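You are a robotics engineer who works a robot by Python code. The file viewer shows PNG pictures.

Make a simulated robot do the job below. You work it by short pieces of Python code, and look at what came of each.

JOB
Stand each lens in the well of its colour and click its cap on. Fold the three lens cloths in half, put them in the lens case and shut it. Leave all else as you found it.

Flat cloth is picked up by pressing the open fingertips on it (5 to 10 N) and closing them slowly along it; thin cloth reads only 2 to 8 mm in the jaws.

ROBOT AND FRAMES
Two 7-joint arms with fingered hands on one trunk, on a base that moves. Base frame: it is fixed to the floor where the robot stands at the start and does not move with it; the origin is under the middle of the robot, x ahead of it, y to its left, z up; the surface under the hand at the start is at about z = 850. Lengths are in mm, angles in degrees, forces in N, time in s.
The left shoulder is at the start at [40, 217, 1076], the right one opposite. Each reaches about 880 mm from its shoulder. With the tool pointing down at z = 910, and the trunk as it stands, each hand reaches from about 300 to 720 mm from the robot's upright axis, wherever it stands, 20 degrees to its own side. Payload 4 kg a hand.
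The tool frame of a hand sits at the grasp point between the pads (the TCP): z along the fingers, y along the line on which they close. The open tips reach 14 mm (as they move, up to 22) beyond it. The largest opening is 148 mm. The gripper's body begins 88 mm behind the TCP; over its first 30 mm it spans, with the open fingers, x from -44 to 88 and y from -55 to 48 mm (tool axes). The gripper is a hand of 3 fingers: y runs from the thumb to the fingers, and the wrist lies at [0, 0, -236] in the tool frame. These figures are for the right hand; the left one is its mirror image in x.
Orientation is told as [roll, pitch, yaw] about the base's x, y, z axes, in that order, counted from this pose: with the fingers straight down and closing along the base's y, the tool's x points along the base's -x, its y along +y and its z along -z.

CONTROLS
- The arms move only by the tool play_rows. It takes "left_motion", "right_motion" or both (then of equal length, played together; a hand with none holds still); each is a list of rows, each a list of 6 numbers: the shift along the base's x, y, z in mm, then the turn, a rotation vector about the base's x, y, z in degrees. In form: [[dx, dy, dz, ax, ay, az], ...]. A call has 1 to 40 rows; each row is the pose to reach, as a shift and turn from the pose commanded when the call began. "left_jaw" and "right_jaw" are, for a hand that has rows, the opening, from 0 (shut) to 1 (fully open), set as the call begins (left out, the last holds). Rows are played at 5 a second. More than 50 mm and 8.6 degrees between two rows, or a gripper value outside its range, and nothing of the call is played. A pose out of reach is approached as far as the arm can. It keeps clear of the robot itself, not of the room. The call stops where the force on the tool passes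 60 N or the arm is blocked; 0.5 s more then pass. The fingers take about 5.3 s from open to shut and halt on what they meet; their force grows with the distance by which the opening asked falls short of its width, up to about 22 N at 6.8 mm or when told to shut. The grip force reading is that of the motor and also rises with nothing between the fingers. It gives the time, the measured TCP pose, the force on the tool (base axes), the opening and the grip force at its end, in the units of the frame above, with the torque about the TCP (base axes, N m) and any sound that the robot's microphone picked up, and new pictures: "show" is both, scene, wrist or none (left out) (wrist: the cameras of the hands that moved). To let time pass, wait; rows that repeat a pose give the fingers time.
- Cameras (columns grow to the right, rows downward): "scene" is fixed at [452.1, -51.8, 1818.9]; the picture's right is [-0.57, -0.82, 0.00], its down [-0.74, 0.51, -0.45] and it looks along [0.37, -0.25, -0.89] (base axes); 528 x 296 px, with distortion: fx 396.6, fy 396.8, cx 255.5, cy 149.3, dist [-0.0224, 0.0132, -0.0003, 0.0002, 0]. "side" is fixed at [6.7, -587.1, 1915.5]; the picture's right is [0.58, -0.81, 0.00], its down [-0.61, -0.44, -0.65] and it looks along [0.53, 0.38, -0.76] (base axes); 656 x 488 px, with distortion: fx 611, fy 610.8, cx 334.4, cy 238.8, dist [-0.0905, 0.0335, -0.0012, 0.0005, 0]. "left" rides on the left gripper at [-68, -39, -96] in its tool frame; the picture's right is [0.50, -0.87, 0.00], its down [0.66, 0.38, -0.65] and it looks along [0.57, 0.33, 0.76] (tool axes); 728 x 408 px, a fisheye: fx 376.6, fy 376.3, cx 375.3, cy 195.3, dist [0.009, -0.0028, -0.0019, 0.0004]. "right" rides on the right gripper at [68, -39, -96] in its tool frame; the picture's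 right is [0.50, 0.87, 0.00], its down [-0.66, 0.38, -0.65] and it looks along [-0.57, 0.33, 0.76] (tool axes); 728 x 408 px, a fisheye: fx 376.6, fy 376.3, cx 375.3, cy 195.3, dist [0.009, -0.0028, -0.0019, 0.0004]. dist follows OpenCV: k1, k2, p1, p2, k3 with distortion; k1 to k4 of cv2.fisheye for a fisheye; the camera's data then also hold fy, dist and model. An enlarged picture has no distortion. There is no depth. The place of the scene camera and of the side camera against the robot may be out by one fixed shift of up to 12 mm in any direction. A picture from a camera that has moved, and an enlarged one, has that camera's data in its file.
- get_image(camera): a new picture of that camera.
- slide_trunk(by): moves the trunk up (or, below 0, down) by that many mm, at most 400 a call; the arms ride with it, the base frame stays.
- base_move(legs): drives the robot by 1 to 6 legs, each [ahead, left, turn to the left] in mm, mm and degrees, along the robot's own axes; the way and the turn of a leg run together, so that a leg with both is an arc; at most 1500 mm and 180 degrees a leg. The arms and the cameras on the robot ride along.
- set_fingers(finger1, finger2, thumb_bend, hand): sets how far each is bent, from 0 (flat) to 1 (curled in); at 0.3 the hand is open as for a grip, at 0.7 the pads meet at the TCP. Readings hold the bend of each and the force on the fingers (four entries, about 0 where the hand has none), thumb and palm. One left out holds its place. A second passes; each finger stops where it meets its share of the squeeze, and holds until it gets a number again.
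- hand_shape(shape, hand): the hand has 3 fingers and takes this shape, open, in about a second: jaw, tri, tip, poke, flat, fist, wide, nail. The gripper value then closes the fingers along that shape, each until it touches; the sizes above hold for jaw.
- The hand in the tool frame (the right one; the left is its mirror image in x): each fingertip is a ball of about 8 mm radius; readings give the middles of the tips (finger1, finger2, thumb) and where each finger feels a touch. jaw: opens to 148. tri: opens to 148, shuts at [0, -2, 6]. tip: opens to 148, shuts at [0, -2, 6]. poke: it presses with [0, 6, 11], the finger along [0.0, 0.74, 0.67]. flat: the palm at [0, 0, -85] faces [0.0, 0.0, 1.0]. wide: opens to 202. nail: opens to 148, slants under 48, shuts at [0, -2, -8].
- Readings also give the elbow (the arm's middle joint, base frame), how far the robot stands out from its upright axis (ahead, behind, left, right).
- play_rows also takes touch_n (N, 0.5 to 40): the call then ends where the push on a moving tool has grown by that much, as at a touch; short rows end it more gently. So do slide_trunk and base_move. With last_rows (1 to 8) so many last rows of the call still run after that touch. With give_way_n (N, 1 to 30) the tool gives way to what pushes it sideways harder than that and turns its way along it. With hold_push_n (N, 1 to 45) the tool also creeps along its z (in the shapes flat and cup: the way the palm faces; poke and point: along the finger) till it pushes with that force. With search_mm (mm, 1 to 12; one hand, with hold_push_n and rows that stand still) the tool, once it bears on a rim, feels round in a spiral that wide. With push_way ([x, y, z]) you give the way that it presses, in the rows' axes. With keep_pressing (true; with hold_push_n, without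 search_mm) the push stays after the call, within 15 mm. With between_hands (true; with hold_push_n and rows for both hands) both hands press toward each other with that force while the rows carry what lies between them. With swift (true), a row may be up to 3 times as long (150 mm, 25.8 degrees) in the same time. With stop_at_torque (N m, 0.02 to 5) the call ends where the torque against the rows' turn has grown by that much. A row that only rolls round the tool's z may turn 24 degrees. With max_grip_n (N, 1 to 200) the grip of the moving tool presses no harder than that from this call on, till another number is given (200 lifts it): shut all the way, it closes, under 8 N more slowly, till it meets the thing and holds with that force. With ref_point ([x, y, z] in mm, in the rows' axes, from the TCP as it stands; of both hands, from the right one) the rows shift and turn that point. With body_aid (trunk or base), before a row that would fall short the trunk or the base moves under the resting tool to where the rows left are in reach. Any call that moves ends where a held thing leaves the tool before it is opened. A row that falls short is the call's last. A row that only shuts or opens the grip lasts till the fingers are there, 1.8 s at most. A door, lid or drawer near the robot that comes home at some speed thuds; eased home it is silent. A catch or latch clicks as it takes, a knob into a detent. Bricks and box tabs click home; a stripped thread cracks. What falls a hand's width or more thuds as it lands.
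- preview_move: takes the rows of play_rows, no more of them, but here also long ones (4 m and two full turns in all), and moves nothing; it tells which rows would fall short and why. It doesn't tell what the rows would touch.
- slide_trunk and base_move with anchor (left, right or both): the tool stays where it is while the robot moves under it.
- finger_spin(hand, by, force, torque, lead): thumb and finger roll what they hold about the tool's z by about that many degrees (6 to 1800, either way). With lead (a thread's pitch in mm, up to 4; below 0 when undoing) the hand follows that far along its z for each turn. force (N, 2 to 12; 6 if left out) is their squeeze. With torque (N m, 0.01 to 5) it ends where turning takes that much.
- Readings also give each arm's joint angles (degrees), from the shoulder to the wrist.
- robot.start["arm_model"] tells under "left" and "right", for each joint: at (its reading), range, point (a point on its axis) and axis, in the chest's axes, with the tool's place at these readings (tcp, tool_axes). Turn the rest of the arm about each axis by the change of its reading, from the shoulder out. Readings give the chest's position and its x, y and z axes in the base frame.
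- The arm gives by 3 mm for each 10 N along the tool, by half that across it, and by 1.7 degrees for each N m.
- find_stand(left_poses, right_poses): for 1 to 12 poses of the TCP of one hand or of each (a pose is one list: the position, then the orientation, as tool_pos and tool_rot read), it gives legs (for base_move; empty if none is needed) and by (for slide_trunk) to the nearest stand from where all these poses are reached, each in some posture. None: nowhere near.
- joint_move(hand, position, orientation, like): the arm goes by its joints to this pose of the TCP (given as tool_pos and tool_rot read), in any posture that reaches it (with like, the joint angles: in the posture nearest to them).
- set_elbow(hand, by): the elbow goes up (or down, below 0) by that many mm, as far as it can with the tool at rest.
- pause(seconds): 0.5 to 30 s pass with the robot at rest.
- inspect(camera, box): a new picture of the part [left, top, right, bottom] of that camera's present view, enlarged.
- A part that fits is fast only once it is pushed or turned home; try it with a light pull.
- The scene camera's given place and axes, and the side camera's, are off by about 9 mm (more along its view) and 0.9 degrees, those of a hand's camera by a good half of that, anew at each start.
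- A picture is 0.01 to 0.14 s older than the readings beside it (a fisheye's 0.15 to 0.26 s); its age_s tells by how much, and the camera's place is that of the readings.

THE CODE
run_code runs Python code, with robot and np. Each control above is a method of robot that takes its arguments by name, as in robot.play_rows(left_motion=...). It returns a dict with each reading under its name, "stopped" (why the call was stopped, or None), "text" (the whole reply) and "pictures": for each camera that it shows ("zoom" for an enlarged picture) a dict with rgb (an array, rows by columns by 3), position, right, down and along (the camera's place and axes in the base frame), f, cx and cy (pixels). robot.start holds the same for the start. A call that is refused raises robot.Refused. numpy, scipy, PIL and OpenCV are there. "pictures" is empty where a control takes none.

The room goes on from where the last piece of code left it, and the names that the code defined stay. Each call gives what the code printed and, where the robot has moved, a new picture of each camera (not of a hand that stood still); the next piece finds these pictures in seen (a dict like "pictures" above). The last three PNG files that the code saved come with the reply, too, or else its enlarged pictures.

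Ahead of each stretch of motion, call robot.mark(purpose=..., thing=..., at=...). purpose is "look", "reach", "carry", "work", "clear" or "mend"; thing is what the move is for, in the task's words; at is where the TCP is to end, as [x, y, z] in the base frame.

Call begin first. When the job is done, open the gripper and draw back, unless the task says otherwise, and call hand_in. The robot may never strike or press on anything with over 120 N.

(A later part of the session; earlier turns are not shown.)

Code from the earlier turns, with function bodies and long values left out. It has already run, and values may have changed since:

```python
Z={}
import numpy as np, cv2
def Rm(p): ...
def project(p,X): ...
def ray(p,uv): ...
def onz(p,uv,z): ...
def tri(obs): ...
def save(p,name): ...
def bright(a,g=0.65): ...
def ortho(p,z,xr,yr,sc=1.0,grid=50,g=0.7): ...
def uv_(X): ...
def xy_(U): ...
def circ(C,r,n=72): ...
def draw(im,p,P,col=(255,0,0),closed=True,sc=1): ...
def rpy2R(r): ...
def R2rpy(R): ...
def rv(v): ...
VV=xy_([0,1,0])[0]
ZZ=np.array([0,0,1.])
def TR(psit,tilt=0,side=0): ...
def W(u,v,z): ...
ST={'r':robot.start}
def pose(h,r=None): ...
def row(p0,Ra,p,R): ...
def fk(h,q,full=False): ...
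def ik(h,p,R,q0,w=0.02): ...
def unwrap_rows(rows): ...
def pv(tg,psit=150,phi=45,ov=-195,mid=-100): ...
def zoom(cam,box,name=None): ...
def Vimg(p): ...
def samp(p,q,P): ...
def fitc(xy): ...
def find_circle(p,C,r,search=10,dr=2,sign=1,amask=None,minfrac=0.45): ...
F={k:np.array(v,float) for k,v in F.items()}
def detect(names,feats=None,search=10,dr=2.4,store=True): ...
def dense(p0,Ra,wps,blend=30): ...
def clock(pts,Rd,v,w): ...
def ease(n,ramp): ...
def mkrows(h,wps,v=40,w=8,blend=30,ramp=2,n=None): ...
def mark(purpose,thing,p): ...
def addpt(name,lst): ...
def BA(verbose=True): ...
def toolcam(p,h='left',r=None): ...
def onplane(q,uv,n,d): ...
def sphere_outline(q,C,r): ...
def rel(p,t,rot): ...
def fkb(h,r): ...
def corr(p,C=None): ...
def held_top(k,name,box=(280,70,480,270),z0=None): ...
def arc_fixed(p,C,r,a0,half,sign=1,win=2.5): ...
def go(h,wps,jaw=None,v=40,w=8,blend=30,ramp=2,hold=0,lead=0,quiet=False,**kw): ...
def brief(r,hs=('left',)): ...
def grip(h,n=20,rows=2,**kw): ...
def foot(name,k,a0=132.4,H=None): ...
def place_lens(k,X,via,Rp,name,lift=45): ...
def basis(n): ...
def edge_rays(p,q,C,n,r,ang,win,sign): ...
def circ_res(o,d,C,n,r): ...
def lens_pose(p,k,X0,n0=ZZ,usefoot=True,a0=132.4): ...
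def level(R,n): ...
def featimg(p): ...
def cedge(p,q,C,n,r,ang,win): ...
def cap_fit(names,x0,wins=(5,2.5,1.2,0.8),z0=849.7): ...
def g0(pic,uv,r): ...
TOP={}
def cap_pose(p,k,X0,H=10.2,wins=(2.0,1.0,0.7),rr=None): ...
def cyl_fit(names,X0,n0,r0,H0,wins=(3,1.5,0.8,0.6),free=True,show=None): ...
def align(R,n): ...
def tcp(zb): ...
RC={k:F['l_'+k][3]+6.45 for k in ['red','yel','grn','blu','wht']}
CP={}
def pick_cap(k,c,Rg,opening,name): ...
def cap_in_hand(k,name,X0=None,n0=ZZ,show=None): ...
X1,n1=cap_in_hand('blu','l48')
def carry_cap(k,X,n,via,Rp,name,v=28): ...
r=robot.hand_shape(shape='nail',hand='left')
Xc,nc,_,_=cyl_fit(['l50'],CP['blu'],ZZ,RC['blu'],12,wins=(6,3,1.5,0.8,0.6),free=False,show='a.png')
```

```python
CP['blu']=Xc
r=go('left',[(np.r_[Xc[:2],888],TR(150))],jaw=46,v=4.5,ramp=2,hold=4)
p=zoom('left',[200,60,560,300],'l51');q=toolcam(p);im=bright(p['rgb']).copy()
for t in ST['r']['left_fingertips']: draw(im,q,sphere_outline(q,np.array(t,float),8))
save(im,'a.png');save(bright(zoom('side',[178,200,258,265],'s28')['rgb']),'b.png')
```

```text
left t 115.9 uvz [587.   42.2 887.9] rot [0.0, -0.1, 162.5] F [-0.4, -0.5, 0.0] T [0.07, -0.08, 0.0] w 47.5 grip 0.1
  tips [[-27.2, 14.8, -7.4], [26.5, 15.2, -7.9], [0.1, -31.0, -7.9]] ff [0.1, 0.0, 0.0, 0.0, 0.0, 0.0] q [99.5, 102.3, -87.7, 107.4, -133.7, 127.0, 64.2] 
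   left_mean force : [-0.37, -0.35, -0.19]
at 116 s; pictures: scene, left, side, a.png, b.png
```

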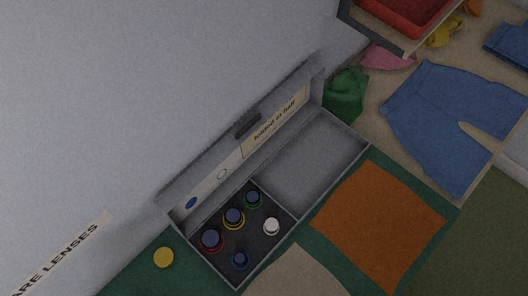

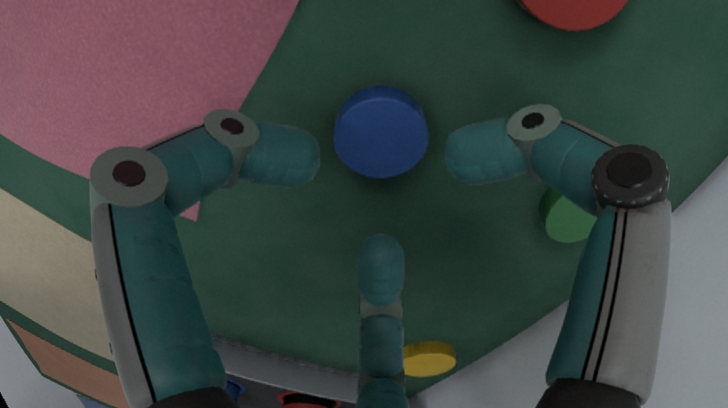

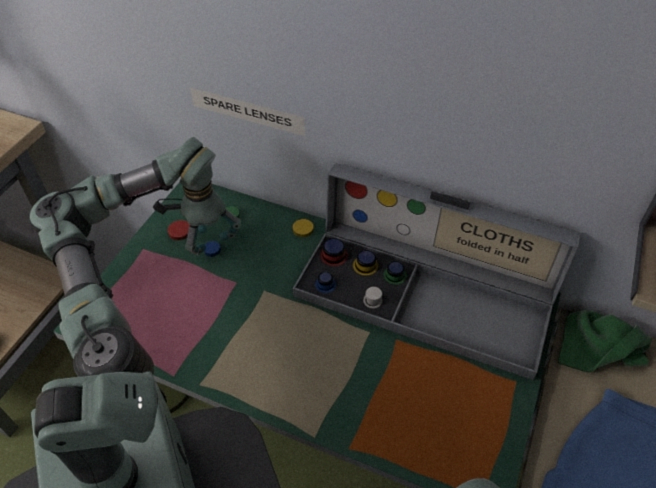

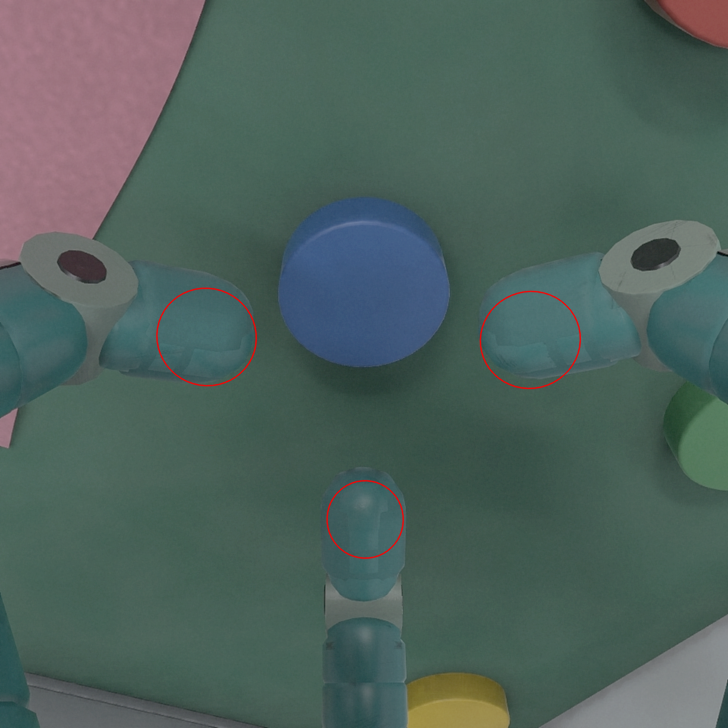

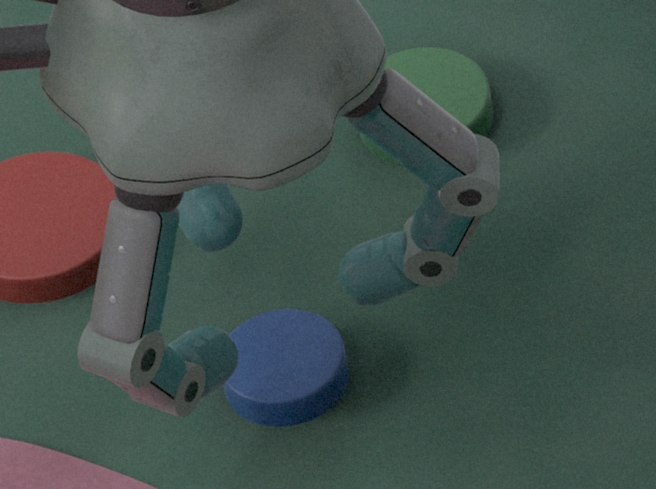

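```python
r=go('left',[(np.r_[Xc[:2],846],TR(150))],v=5,ramp=1,touch_n=3.5)
r=robot.play_rows(left_motion=[[0.]*6]*6,left_jaw=0.0,max_grip_n=5,hold_push_n=3);ST['r']=r;brief(r)
def cap_in_hand(k,name,X0=None,n0=ZZ,show=None,cy=168):
    t,R=pose('left');h=int(RC[k]*3.6+45);zoom('left',[380-h,cy-h,380+h,cy+h],name)
    X,n,_,_=cyl_fit([name],t+[0,0,-16] if X0 is None else X0,n0,RC[k],12,wins=(2.0,1.2,0.8,0.6),free=False,show=show)
    print('   in tool',(R.T@(X-t)).round(2),np.degrees(R.T@n)[:2].round(1));return X,n
t,R=pose('left');X,n=cap_in_hand('blu','l52',np.r_[t[:2],848.3],show='a.png',cy=195)
save(bright(zoom('side',[182,215,252,275],'s29')['rgb']),'b.png')
```

```text
STOPPED stopped in row 10 (left hand): the force on the tool changed by as much as was asked; the commanded pose now lies on the row's line, as far along as the tool got
left t 118.6 uvz [586.7  42.3 850.2] rot [-0.1, -0.1, 162.5] F [-0.1, 0.1, -0.3] T [-0.01, -0.01, 0.01] w 47.9 grip 0.1
  tips [[-27.2, 14.8, -7.4], [26.9, 14.9, -8.0], [0.1, -31.0, -7.9]] ff [0.0, 0.1, 0.0, 0.0, 0.0, 0.1] q [99.3, 103.2, -94.6, 108.1, -129.7, 116.6, 70.1] 
left t 121.5 uvz [586.5  42.5 849.6] rot [-0.2, 0.0, 162.5] F [0.3, 1.4, 4.3] T [-0.02, -0.08, 0.01] w 34.4 grip 4.5
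  tips [[-21.4, 11.9, -9.0], [20.7, 12.1, -9.1], [0.4, -26.0, -7.3]] ff [4.5, 5.2, 0.1, 0.0, 6.9, 0.0] q [99.2, 103.2, -94.6, 108.2, -129.7, 116.2, 70.3] [[-16.6, 9.3, -8.4], [15.6, 10.3, -8.4], [0.0, -22.3, -6.2]]
   left_mean force : [0.31, 1.04, 3.08]
bottom [586.57  43.76 848.44] lean(u,v) [-0.3 -0.5] r 18.78 H 12.0 res 0.046
   in tool [-0.56 -1.08  1.16] [-0.   0.3]
at 121 s; pictures: scene, left, side, a.png, b.png
```

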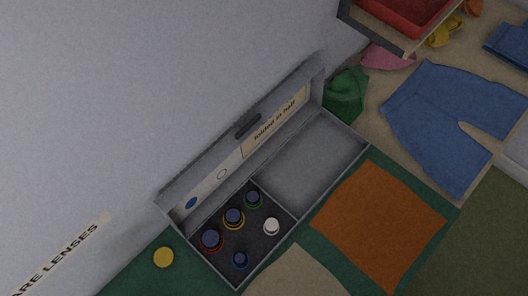

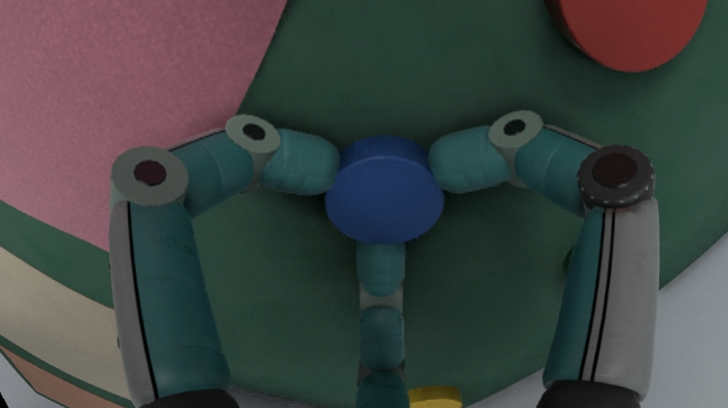

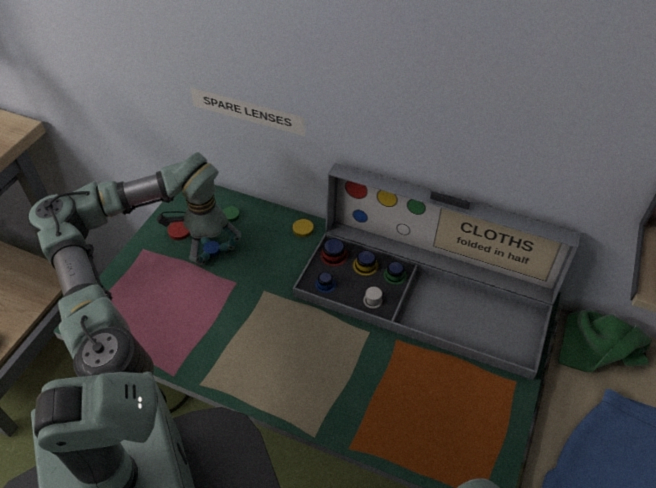

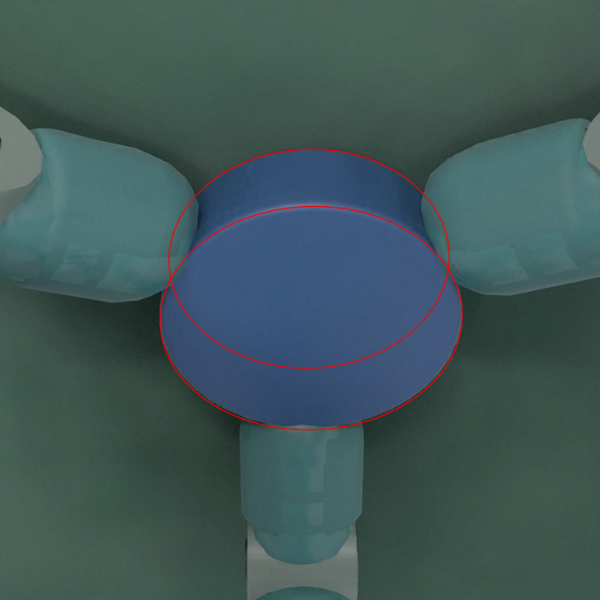

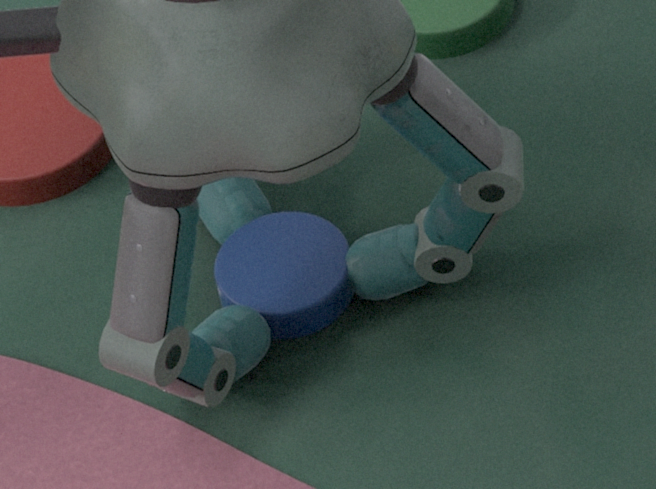

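```python
def carry_cap(k,X,n,via,Rp,name,v=22):
    t,R=pose('left');off=R.T@(X-t);nt=R.T@n;T_=TOP[k]
    tcp=lambda zb: np.r_[T_[:2],zb]-Rp@off
    r=go('left',via+[(tcp(T_[2]+16),Rp,12),(tcp(T_[2]+8),Rp)],v=v,w=5,ramp=3,hold=2)
    if r['stopped']: return None,None
    t,R=pose('left');X,n=cap_in_hand(k,name,t+R@off,R@nt,cy=185)
    p=Z[name];q=corr(p);im=bright(p['rgb']).copy();rl=F['l_'+k][3]
    draw(im,q,circ(T_-[0,0,1.5],rl+3.95),(255,255,0));draw(im,q,circ(F['w_'+k][:3],F['w_'+k][3]),(0,255,0));save(im,'a.png')
    C,nn,sd=arc_fixed(p,F['w_'+k][:3],F['w_'+k][3]-0.15,np.degrees(np.arctan2(*(q['position']-T_)[1::-1])),55,win=1.5)
    print('ring seen - model',uv_(C-F['w_'+k][:3])[0].round(2),nn,'cap - lens',uv_(X-T_)[0].round(2));return X,n
t,R=pose('left')
mark('carry','blue cap',TOP['blu']+[0,0,-6])
X,n=carry_cap('blu',X,n,[(t+[0,0,13],TR(150),8),(W(587,-60,875),TR(150),40),(W(587,-135,908),TR(150),30)],TR(150),'l53')
```

```text
left t 125.3 uvz [ 587.7 -244.5  903.2] rot [0.0, 0.3, 162.0] F [-0.2, -0.1, 0.1] T [-0.01, -0.03, 0.01] w 33.3 grip 5.0
  tips [[-19.9, 12.9, -7.7], [21.3, 12.1, -8.3], [0.2, -24.4, -8.1]] ff [4.0, 4.2, 0.0, 0.0, 4.0, 0.0] q [98.4, 63.2, -89.3, 101.7, -125.7, 119.6, 101.8] [[-15.7, 8.8, -8.8], [15.9, 9.5, -8.7], [0.4, -19.7, -8.6]]
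   left_mean force : [-0.08, 0.04, 0.03]
bottom [ 588.01 -243.37  901.61] lean(u,v) [-2.4 -0.4] r 18.77 H 12.0 res 0.047
   in tool [-0.32 -1.13  1.59] [-1.6  1.6]
ring seen - model [-0.67 -0.04  0.  ] 60 cap - lens [ 0.25 -0.49  6.31]
at 125 s; pictures: scene, left, side, a.png
```

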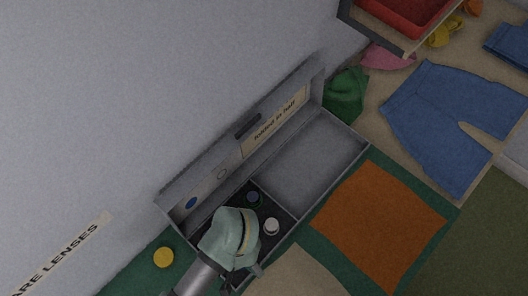

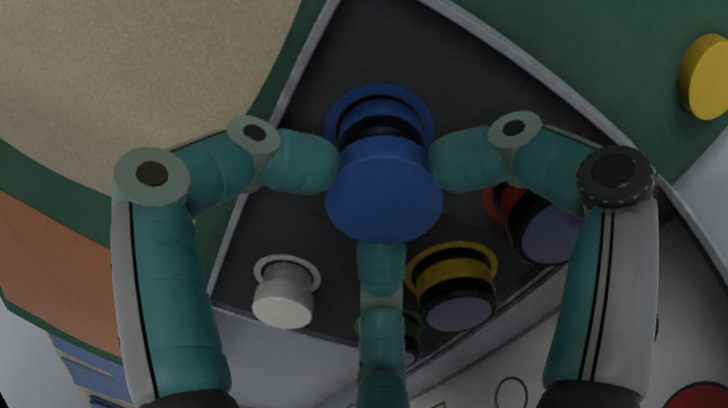

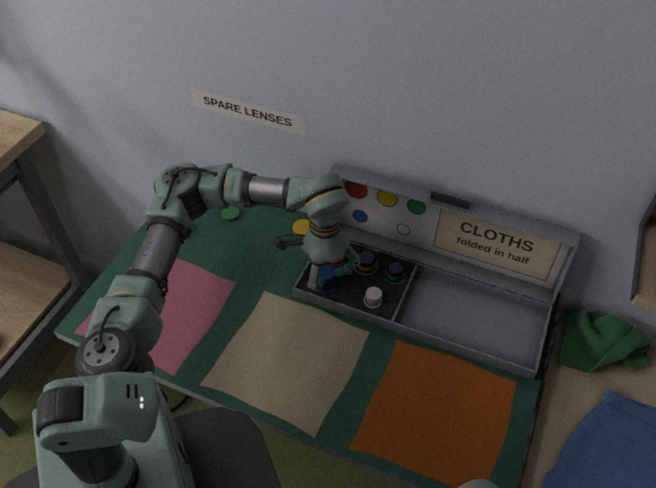

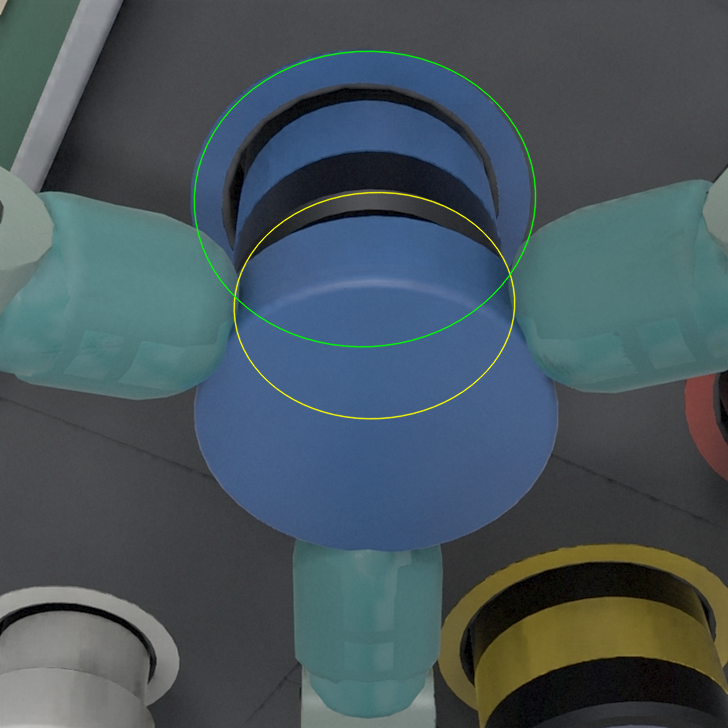

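```python
def seat_cap(k,X,n,dring,name,lev=0.5):
    t,R=pose('left');T_=TOP[k]+dring;off=R.T@(X-t)
    n2=ZZ+(n-ZZ)*lev;n2/=np.linalg.norm(n2);Rp=level(R,n2) if lev else R
    tcp=lambda zb: np.r_[T_[:2],zb]-Rp@off
    r=go('left',[(tcp(T_[2]+3),Rp,1.5),(tcp(T_[2]-13),Rp)],v=3,w=1.5,ramp=1,touch_n=3.5)
    d=T_[2]-(pose('left')[0]+Rp@off)[2];print('depth',round(d,1))
    if d<5 or (r['stopped'] and 'left the tool' in r['stopped']): return False
    mark('work',name,pose('left')[0]+[0,0,-3])
    r=robot.play_rows(left_motion=[[0,0,-z,0,0,0] for z in np.arange(1.5,13.6,1.5)],left_jaw=0.0,max_grip_n=13,touch_n=20);ST['r']=r;brief(r)
    return 'snap' in str(r.get('heard'))
ok=seat_cap('blu',X,n,W(-0.6,0,0),'blue cap');print(ok)
t,R=pose('left');cap_in_hand('blu','l54',TOP['blu']-[0,0,8.5],show='a.png',cy=195);save(bright(zoom('side',[295,250,365,310],'s30')['rgb']),'b.png')
```

```text
STOPPED stopped in row 8 (left hand): the force on the tool changed by as much as was asked; the commanded pose now lies on the row's line, as far along as the tool got
left t 127.6 uvz [ 587.1 -244.3  888.6] rot [0.9, -0.7, 162.0] F [-0.6, -0.4, 1.7] T [0.06, -0.1, -0.01] w 33.6 grip 5.3
  tips [[-19.9, 12.9, -7.7], [20.7, 12.5, -9.7], [0.2, -24.4, -8.1]] ff [3.8, 4.9, 0.0, 0.0, 4.0, 0.0] q [95.9, 63.6, -88.7, 101.1, -124.6, 117.5, 102.1] [[-16.2, 9.2, -10.5], [16.4, 9.7, -9.0], [1.3, -18.5, -9.7]]
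depth 8.3
left t 129.8 uvz [ 586.7 -245.   882.9] rot [1.0, -0.3, 162.1] F [-0.2, 2.4, 18.2] T [0.0, -0.05, 0.01] w 35.5 grip 13.6
  tips [[-20.6, 10.9, -10.9], [19.9, 11.0, -11.6], [0.3, -23.9, -10.1]] ff [13.9, 14.3, 0.0, 0.0, 15.6, 0.0] q [94.7, 63.6, -88.3, 101.2, -124.8, 116.2, 102.8] [[-16.3, 7.9, -11.1], [15.7, 8.7, -11.3], [1.2, -20.0, -10.0]]
   heard : snap
True
bottom [ 586.86 -243.53  886.45] lean(u,v) [ 0.2 -0.5] r 18.77 H 12.0 res 0.047
   in tool [-0.6  -1.3  -3.57] [0.1 1.3]
at 130 s; pictures: scene, left, side, a.png, b.png
```

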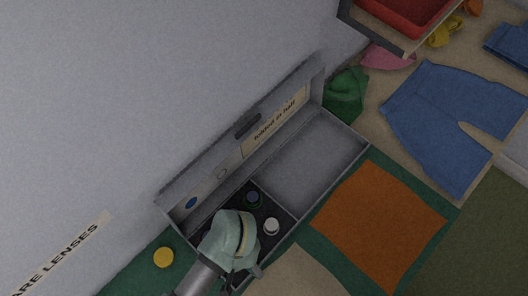

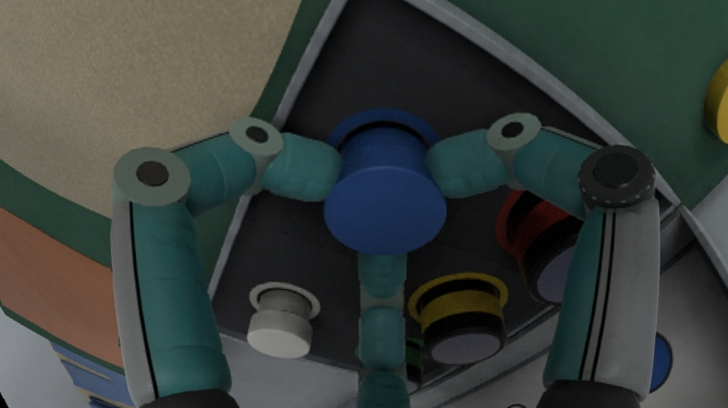

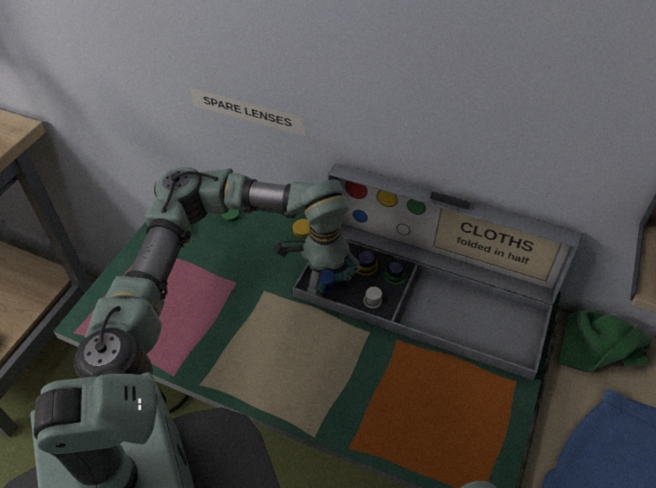

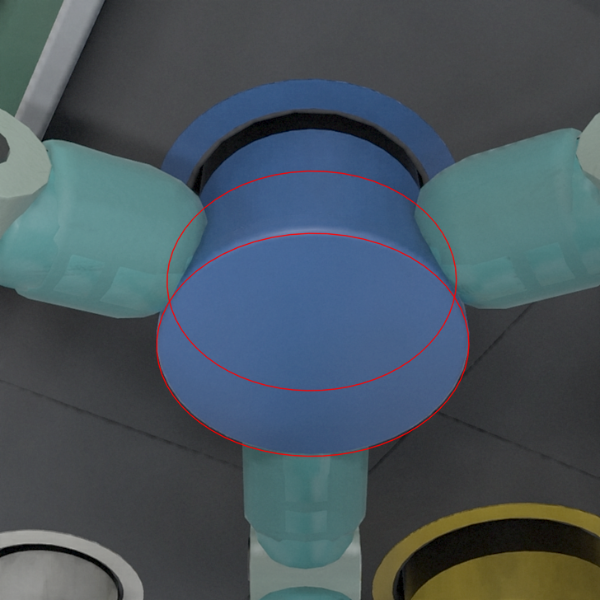

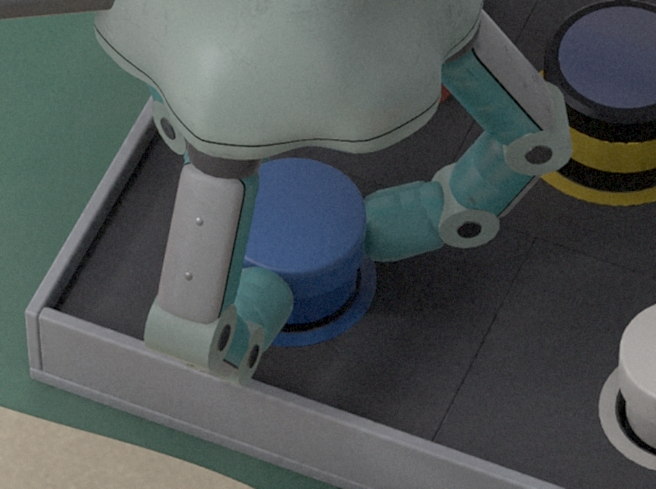

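```python
def pull_check(k,box_side,up=15):
    h=int(RC[k]*3.6+45);a=zoom('left',[380-h,185-h,380+h,185+h]);a2=zoom('side',box_side);z0=pose('left')[0][2]
    r=robot.play_rows(left_motion=[[0,0,z,0,0,0] for z in (5,10,up-1.5,up,up)]);ST['r']=r;brief(r)
    b=zoom('left',[380-h,185-h,380+h,185+h]);b2=zoom('side',box_side)
    save(np.vstack([np.hstack([bright(a['rgb']),bright(b['rgb'])])[:450],cv2.resize(np.hstack([bright(a2['rgb']),bright(b2['rgb'])]),(1456,543))]),'a.png')
pull_check('blu',[295,250,365,310])
```

```text
left t 130.9 uvz [ 587.1 -244.2  888.5] rot [0.9, -0.7, 162.1] F [-0.9, 0.5, -1.1] T [-0.09, -0.14, -0.01] w 33.6 grip 13.4
  tips [[-19.8, 10.9, -10.3], [21.3, 11.5, -10.1], [0.6, -25.5, -9.0]] ff [10.5, 11.1, 0.0, 0.0, 10.6, 0.0] q [95.8, 63.6, -88.5, 101.1, -124.7, 117.6, 102.0] [[-15.0, 8.7, -11.5], [16.2, 9.2, -10.1], [0.5, -18.7, -10.2]]
at 131 s; pictures: scene, left, side, a.png
```

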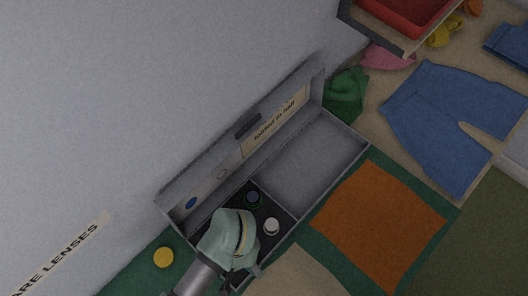

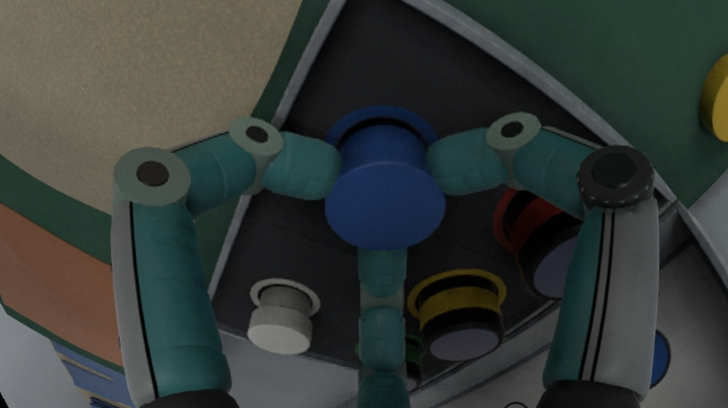

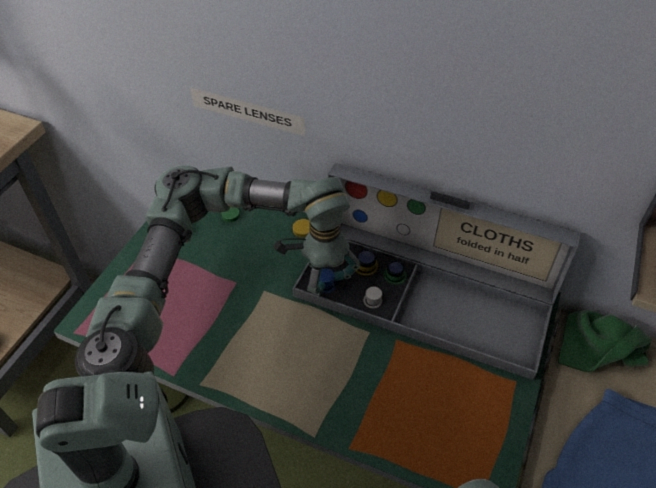

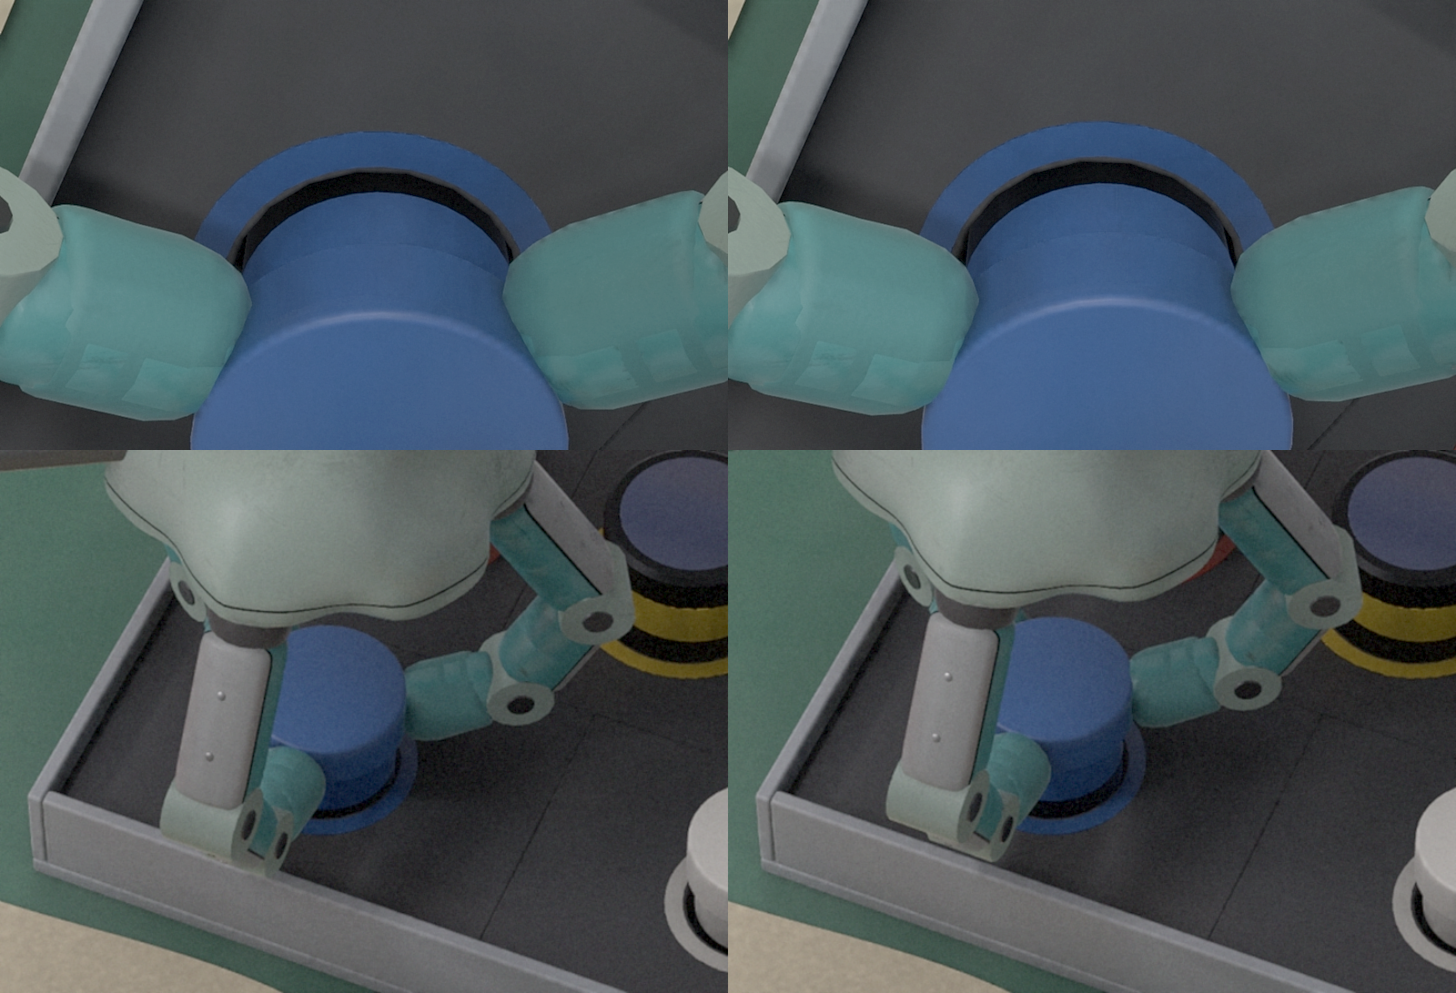

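```python
def set_back(dz=-2.5):
    r=robot.play_rows(left_motion=[[0,0,dz/2,0,0,0],[0,0,dz,0,0,0]]);ST['r']=r
set_back()
t,R=pose('left');c=CP['grn']
mark('reach','green cap',[c[0],c[1],850])
r=go('left',[(t+[0,0,32],R,14),(W(620,-120,918),TR(150),50),(np.r_[c[:2],905]-VV*20,TR(150),25),(np.r_[c[:2],874],TR(150))],jaw=53,lead=1,v=42,hold=3)
zoom('left',[290,55,470,235],'l55');Xc,_,_,_=cyl_fit(['l55'],c,ZZ,RC['grn'],12,wins=(1.5,0.8,0.6),free=False)
```

```text
left t 135.5 uvz [700.8  58.9 873.7] rot [-0.1, -0.3, 162.5] F [-0.1, -0.2, 0.1] T [0.0, -0.01, 0.02] w 52.5 grip 0.0
  tips [[-29.7, 17.2, -5.2], [30.1, 16.2, -5.4], [0.6, -34.4, -4.8]] ff [0.0, 0.0, 0.1, 0.0, 0.0, 0.1] q [101.1, 89.2, -94.2, 75.5, -132.2, 119.4, 49.8] 
   left_mean force : [0.03, -0.28, -0.02]
bottom [700.16  59.25 848.27] lean(u,v) [-0.  -0.1] r 21.34 H 12.0 res 0.047
at 136 s; pictures: scene, left, side, 221_zoom.png
```

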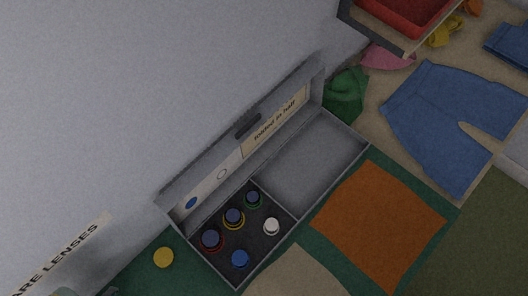

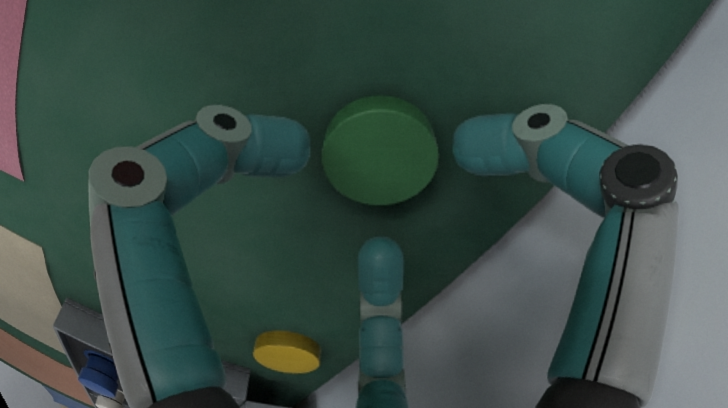

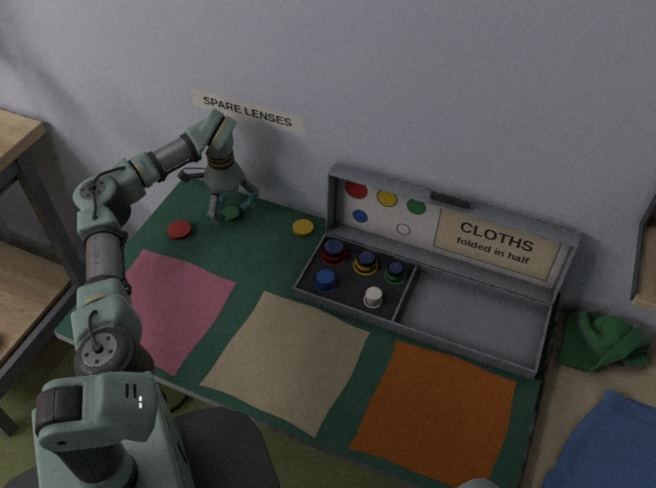

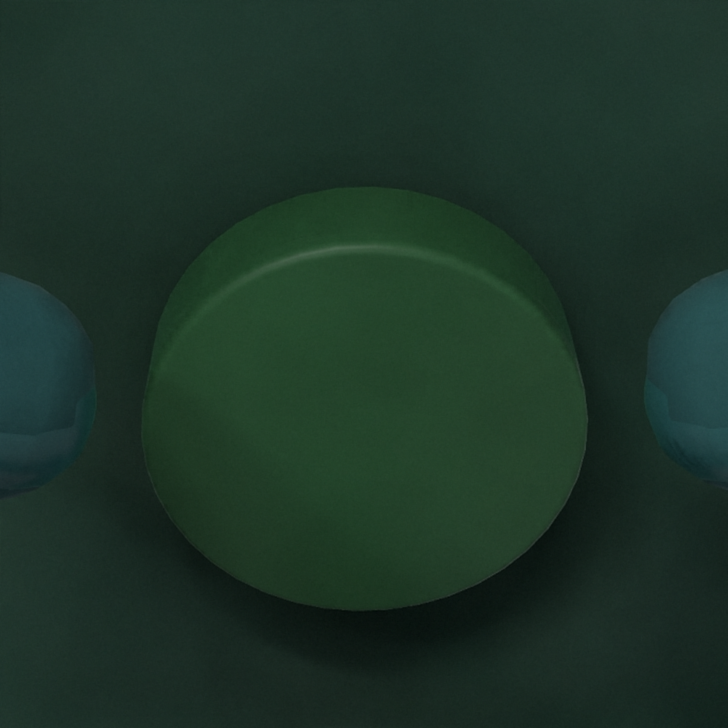

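```python
c=(Xc+CP['grn'])/2
r=go('left',[(np.r_[c[:2],866],TR(150),2),(np.r_[c[:2],846],TR(150))],jaw=47.5,v=5,ramp=1,touch_n=3.5)
if pose('left')[0][2]<852:
    r=robot.play_rows(left_motion=[[0.]*6]*4,left_jaw=0.0,max_grip_n=5,hold_push_n=3);ST['r']=r;brief(r)
    t,R=pose('left');X,n=cap_in_hand('grn','l56',np.r_[t[:2],848.3],show='a.png',cy=195)
```

```text
STOPPED stopped in row 7 (left hand): the force on the tool changed by as much as was asked; the commanded pose now lies on the row's line, as far along as the tool got
left t 137.6 uvz [699.7  59.  850.3] rot [0.1, 0.2, 162.5] F [-0.3, 0.7, 2.2] T [-0.05, -0.06, -0.01] w 48.3 grip 0.0
  tips [[-28.8, 15.8, -7.8], [27.2, 16.3, -8.2], [-0.3, -32.5, -7.8]] ff [0.8, 0.4, 0.1, 0.0, 0.5, 0.0] q [98.0, 89.9, -95.5, 76.4, -127.3, 112.4, 53.9] [[-24.3, 13.7, -0.1], [23.6, 14.2, -0.1], [0.1, -28.0, 0.1]]
left t 139.0 uvz [700.3  59.4 849.6] rot [0.0, 0.2, 162.5] F [0.4, -0.3, 2.7] T [0.03, -0.01, 0.01] w 39.8 grip 4.5
  tips [[-24.4, 13.3, -8.9], [24.1, 13.8, -9.5], [0.0, -27.3, -8.2]] ff [4.3, 4.7, 0.1, 0.0, 5.5, 0.0] q [97.8, 89.9, -95.5, 76.2, -127.1, 112.1, 53.9] [[-19.5, 11.2, -9.7], [19.3, 11.4, -7.5], [0.0, -21.7, -8.1]]
   left_mean force : [-0.1, -0.22, 1.94]
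bottom [699.39  59.61 849.02] lean(u,v) [-0.4 -0.7] r 21.34 H 12.0 res 0.047
   in tool [-0.89  0.28  0.57] [0.2 0.8]
at 139 s; pictures: scene, left, side, a.png
```

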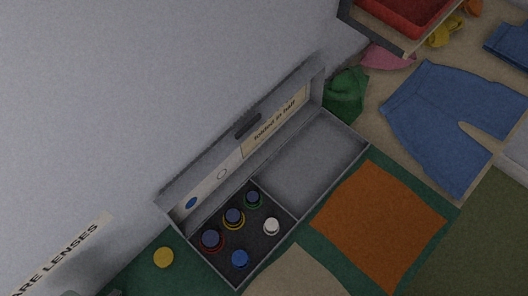

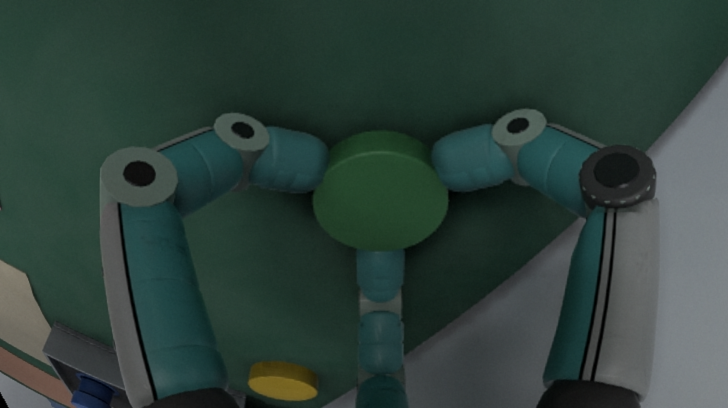

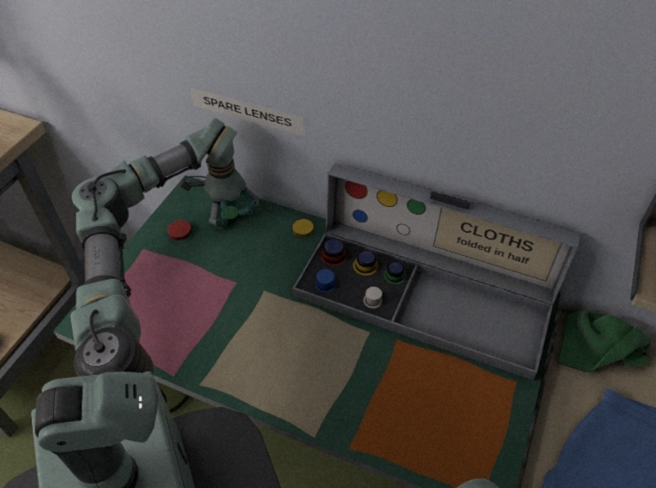

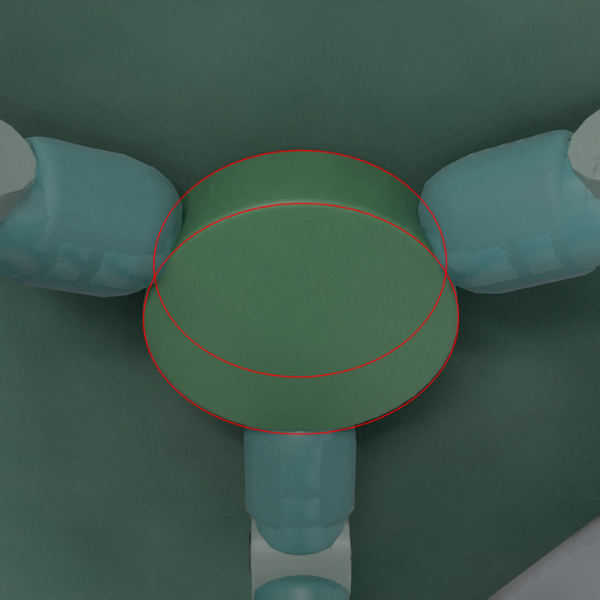

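```python
pf=dict(seen['left']);pf['cam']='left';qt=toolcam(pf)
print('thumb knuckle',onplane(qt,(616,168),[1,0,0],-11).round(1),'distal',onplane(qt,(518,125),[1,0,0],-9.5).round(1))
t,R=pose('left')
mark('carry','green cap',TOP['grn']+[0,0,-7])
X,n=carry_cap('grn',X,n,[(t+[0,0,13],TR(150),8),(W(670,-45,880),TR(150),40),(W(652,-135,920),TR(150),30),(W(656,-330,921),TR(150,1),25)],TR(150,1),'l57',v=26)
```

```text
thumb knuckle [-11.  -61.9 -42.9] distal [ -9.5 -47.7 -12.4]
left t 144.4 uvz [ 671.2 -372.1  904.3] rot [-0.2, 0.9, 162.5] F [-0.4, -0.1, 0.0] T [0.0, -0.05, 0.0] w 38.9 grip 4.9
  tips [[-23.0, 14.3, -9.0], [23.0, 14.0, -8.1], [0.4, -25.9, -8.8]] ff [4.0, 3.4, 0.0, 0.0, 3.1, 0.0] q [96.0, 38.8, -88.2, 60.9, -129.5, 118.6, 86.2] [[-17.7, 11.1, -9.0], [17.5, 10.6, -8.4], [-0.3, -19.6, -9.3]]
   left_mean force : [-0.66, 0.28, 0.28]
bottom [ 670.4  -372.48  904.9 ] lean(u,v) [-0.7  0.7] r 21.34 H 12.0 res 0.054
   in tool [-0.45  0.7  -0.61] [-0.1 -0.5]
ring seen - model [-0.48  1.65  0.  ] 60 cap - lens [-0.14 -0.76  7.97]
at 144 s; pictures: scene, left, side, a.png
```

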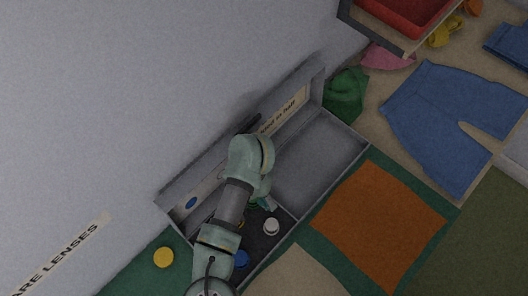

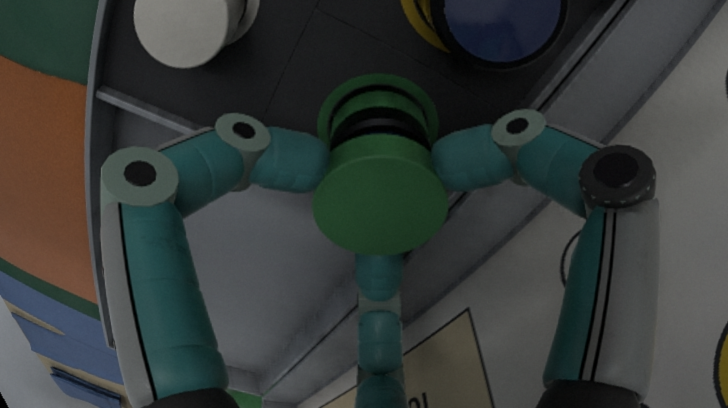

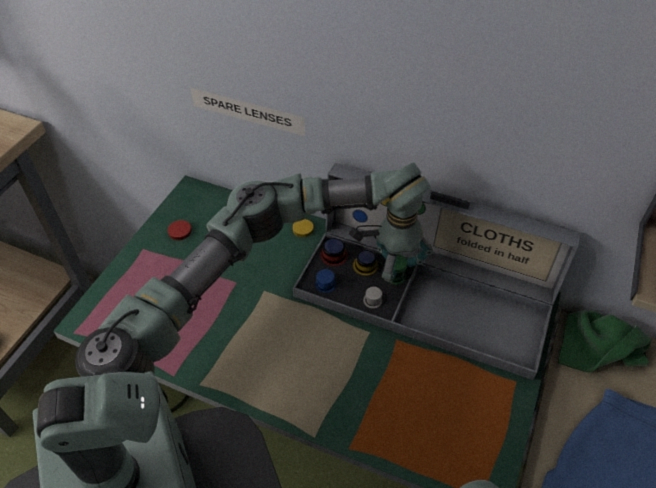

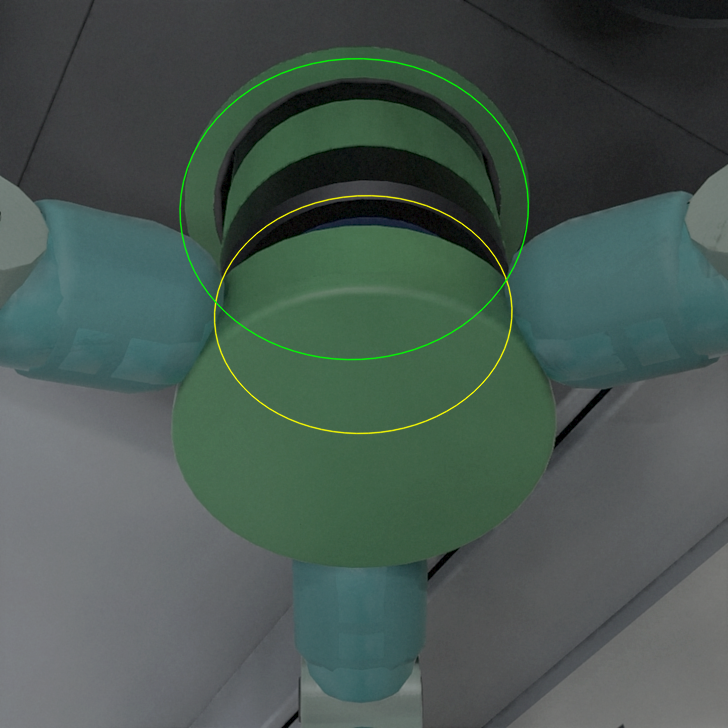

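```python
def recheck(k,X,n,name):
    r=robot.pause(seconds=0.5);ST['r']=r;T_=TOP[k]
    X,n=cap_in_hand(k,name,X,n,cy=185)
    p=Z[name];q=corr(p);im=bright(p['rgb']).copy();rl=F['l_'+k][3]
    draw(im,q,circ(T_-[0,0,1.5],rl+3.95),(255,255,0));draw(im,q,circ(F['w_'+k][:3],F['w_'+k][3]),(0,255,0));save(im,'a.png')
    C,nn,sd=arc_fixed(p,F['w_'+k][:3],F['w_'+k][3]-0.15,np.degrees(np.arctan2(*(q['position']-T_)[1::-1])),55,win=2)
    d=C-F['w_'+k][:3];print('ring seen - model',uv_(d)[0].round(2),nn,'cap - lens',uv_(X-T_)[0].round(2));return X,n,d
X,n,d=recheck('grn',X,n,'l58')
```

```text
bottom [ 670.4  -372.35  904.82] lean(u,v) [-0.8  0.6] r 21.34 H 12.0 res 0.047
   in tool [-0.52  0.59 -0.53] [-0.1 -0.3]
ring seen - model [-0.62  0.16  0.  ] 60 cap - lens [-0.14 -0.64  7.89]
at 145 s; pictures: scene, side, a.png
```

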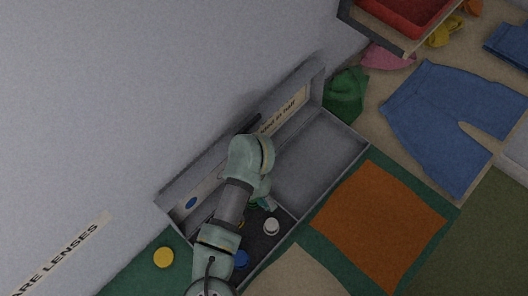

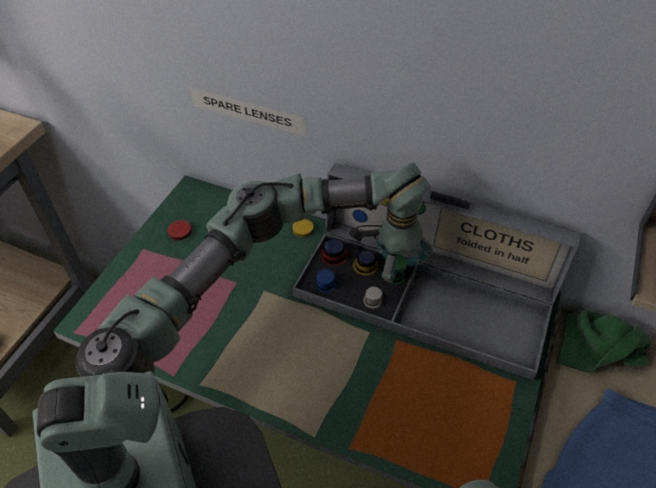

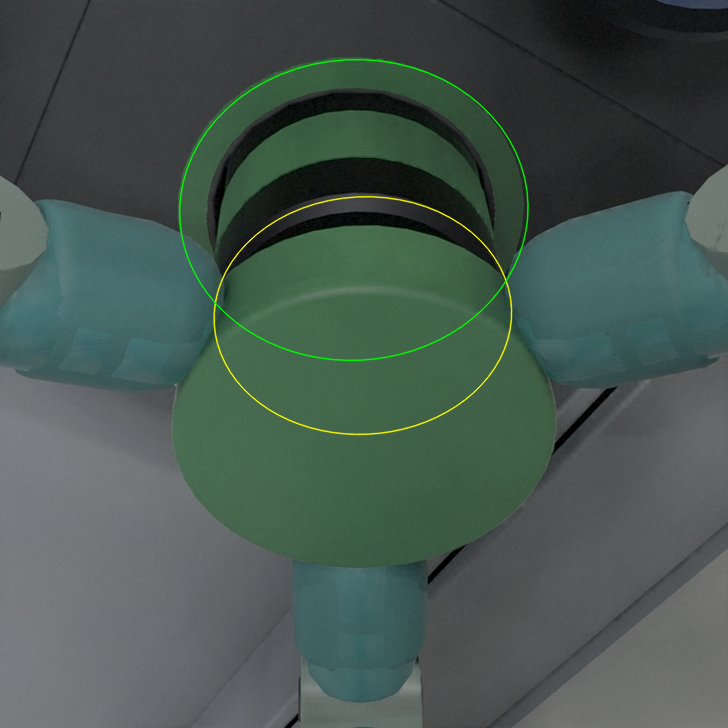

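```python
ok=seat_cap('grn',X,n,d,'green cap');print(ok)
if ok: pull_check('grn',[362,238,432,298],up=15.5)
```

```text
STOPPED stopped in row 8 (left hand): the force on the tool changed by as much as was asked; the commanded pose now lies on the row's line, as far along as the tool got
left t 147.1 uvz [ 670.9 -371.3  888.8] rot [-0.4, 0.4, 162.5] F [-0.7, -0.2, 1.8] T [0.06, -0.05, 0.02] w 38.9 grip 5.1
  tips [[-23.0, 14.3, -9.0], [23.4, 13.6, -9.5], [0.3, -27.0, -8.9]] ff [4.3, 3.9, 0.1, 0.0, 3.7, 0.0] q [94.3, 38.8, -88.0, 60.7, -129.4, 117.3, 86.7] [[-18.0, 10.9, -9.0], [19.0, 11.0, -9.9], [-0.2, -20.8, -9.3]]
depth 7.6
left t 149.1 uvz [ 670.2 -371.6  884.3] rot [-0.3, 0.7, 162.5] F [-0.5, 1.9, 16.7] T [0.05, -0.05, 0.01] w 39.6 grip 13.0
  tips [[-22.2, 12.9, -9.9], [23.2, 12.7, -9.8], [-0.2, -26.9, -9.9]] ff [14.0, 13.1, 0.0, 0.1, 14.0, 0.0] q [93.5, 38.8, -87.6, 60.8, -129.4, 116.4, 87.3] [[-18.0, 11.2, -9.8], [17.9, 10.9, -10.4], [0.2, -21.6, -9.6]]
   heard : snap
True
left t 150.2 uvz [ 670.4 -370.6  890.2] rot [-0.4, 0.4, 162.5] F [-0.4, -0.2, -1.0] T [0.0, -0.07, -0.03] w 37.8 grip 13.1
  tips [[-21.6, 14.2, -9.1], [23.2, 12.7, -9.8], [-0.8, -25.9, -7.4]] ff [10.5, 10.4, 0.0, 0.0, 9.7, 0.1] q [94.5, 39.0, -88.1, 61.2, -129.3, 117.5, 86.9] [[-18.5, 11.0, -10.0], [18.1, 11.4, -10.2], [0.1, -20.3, -9.1]]
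at 150 s; pictures: scene, left, side, a.png
```

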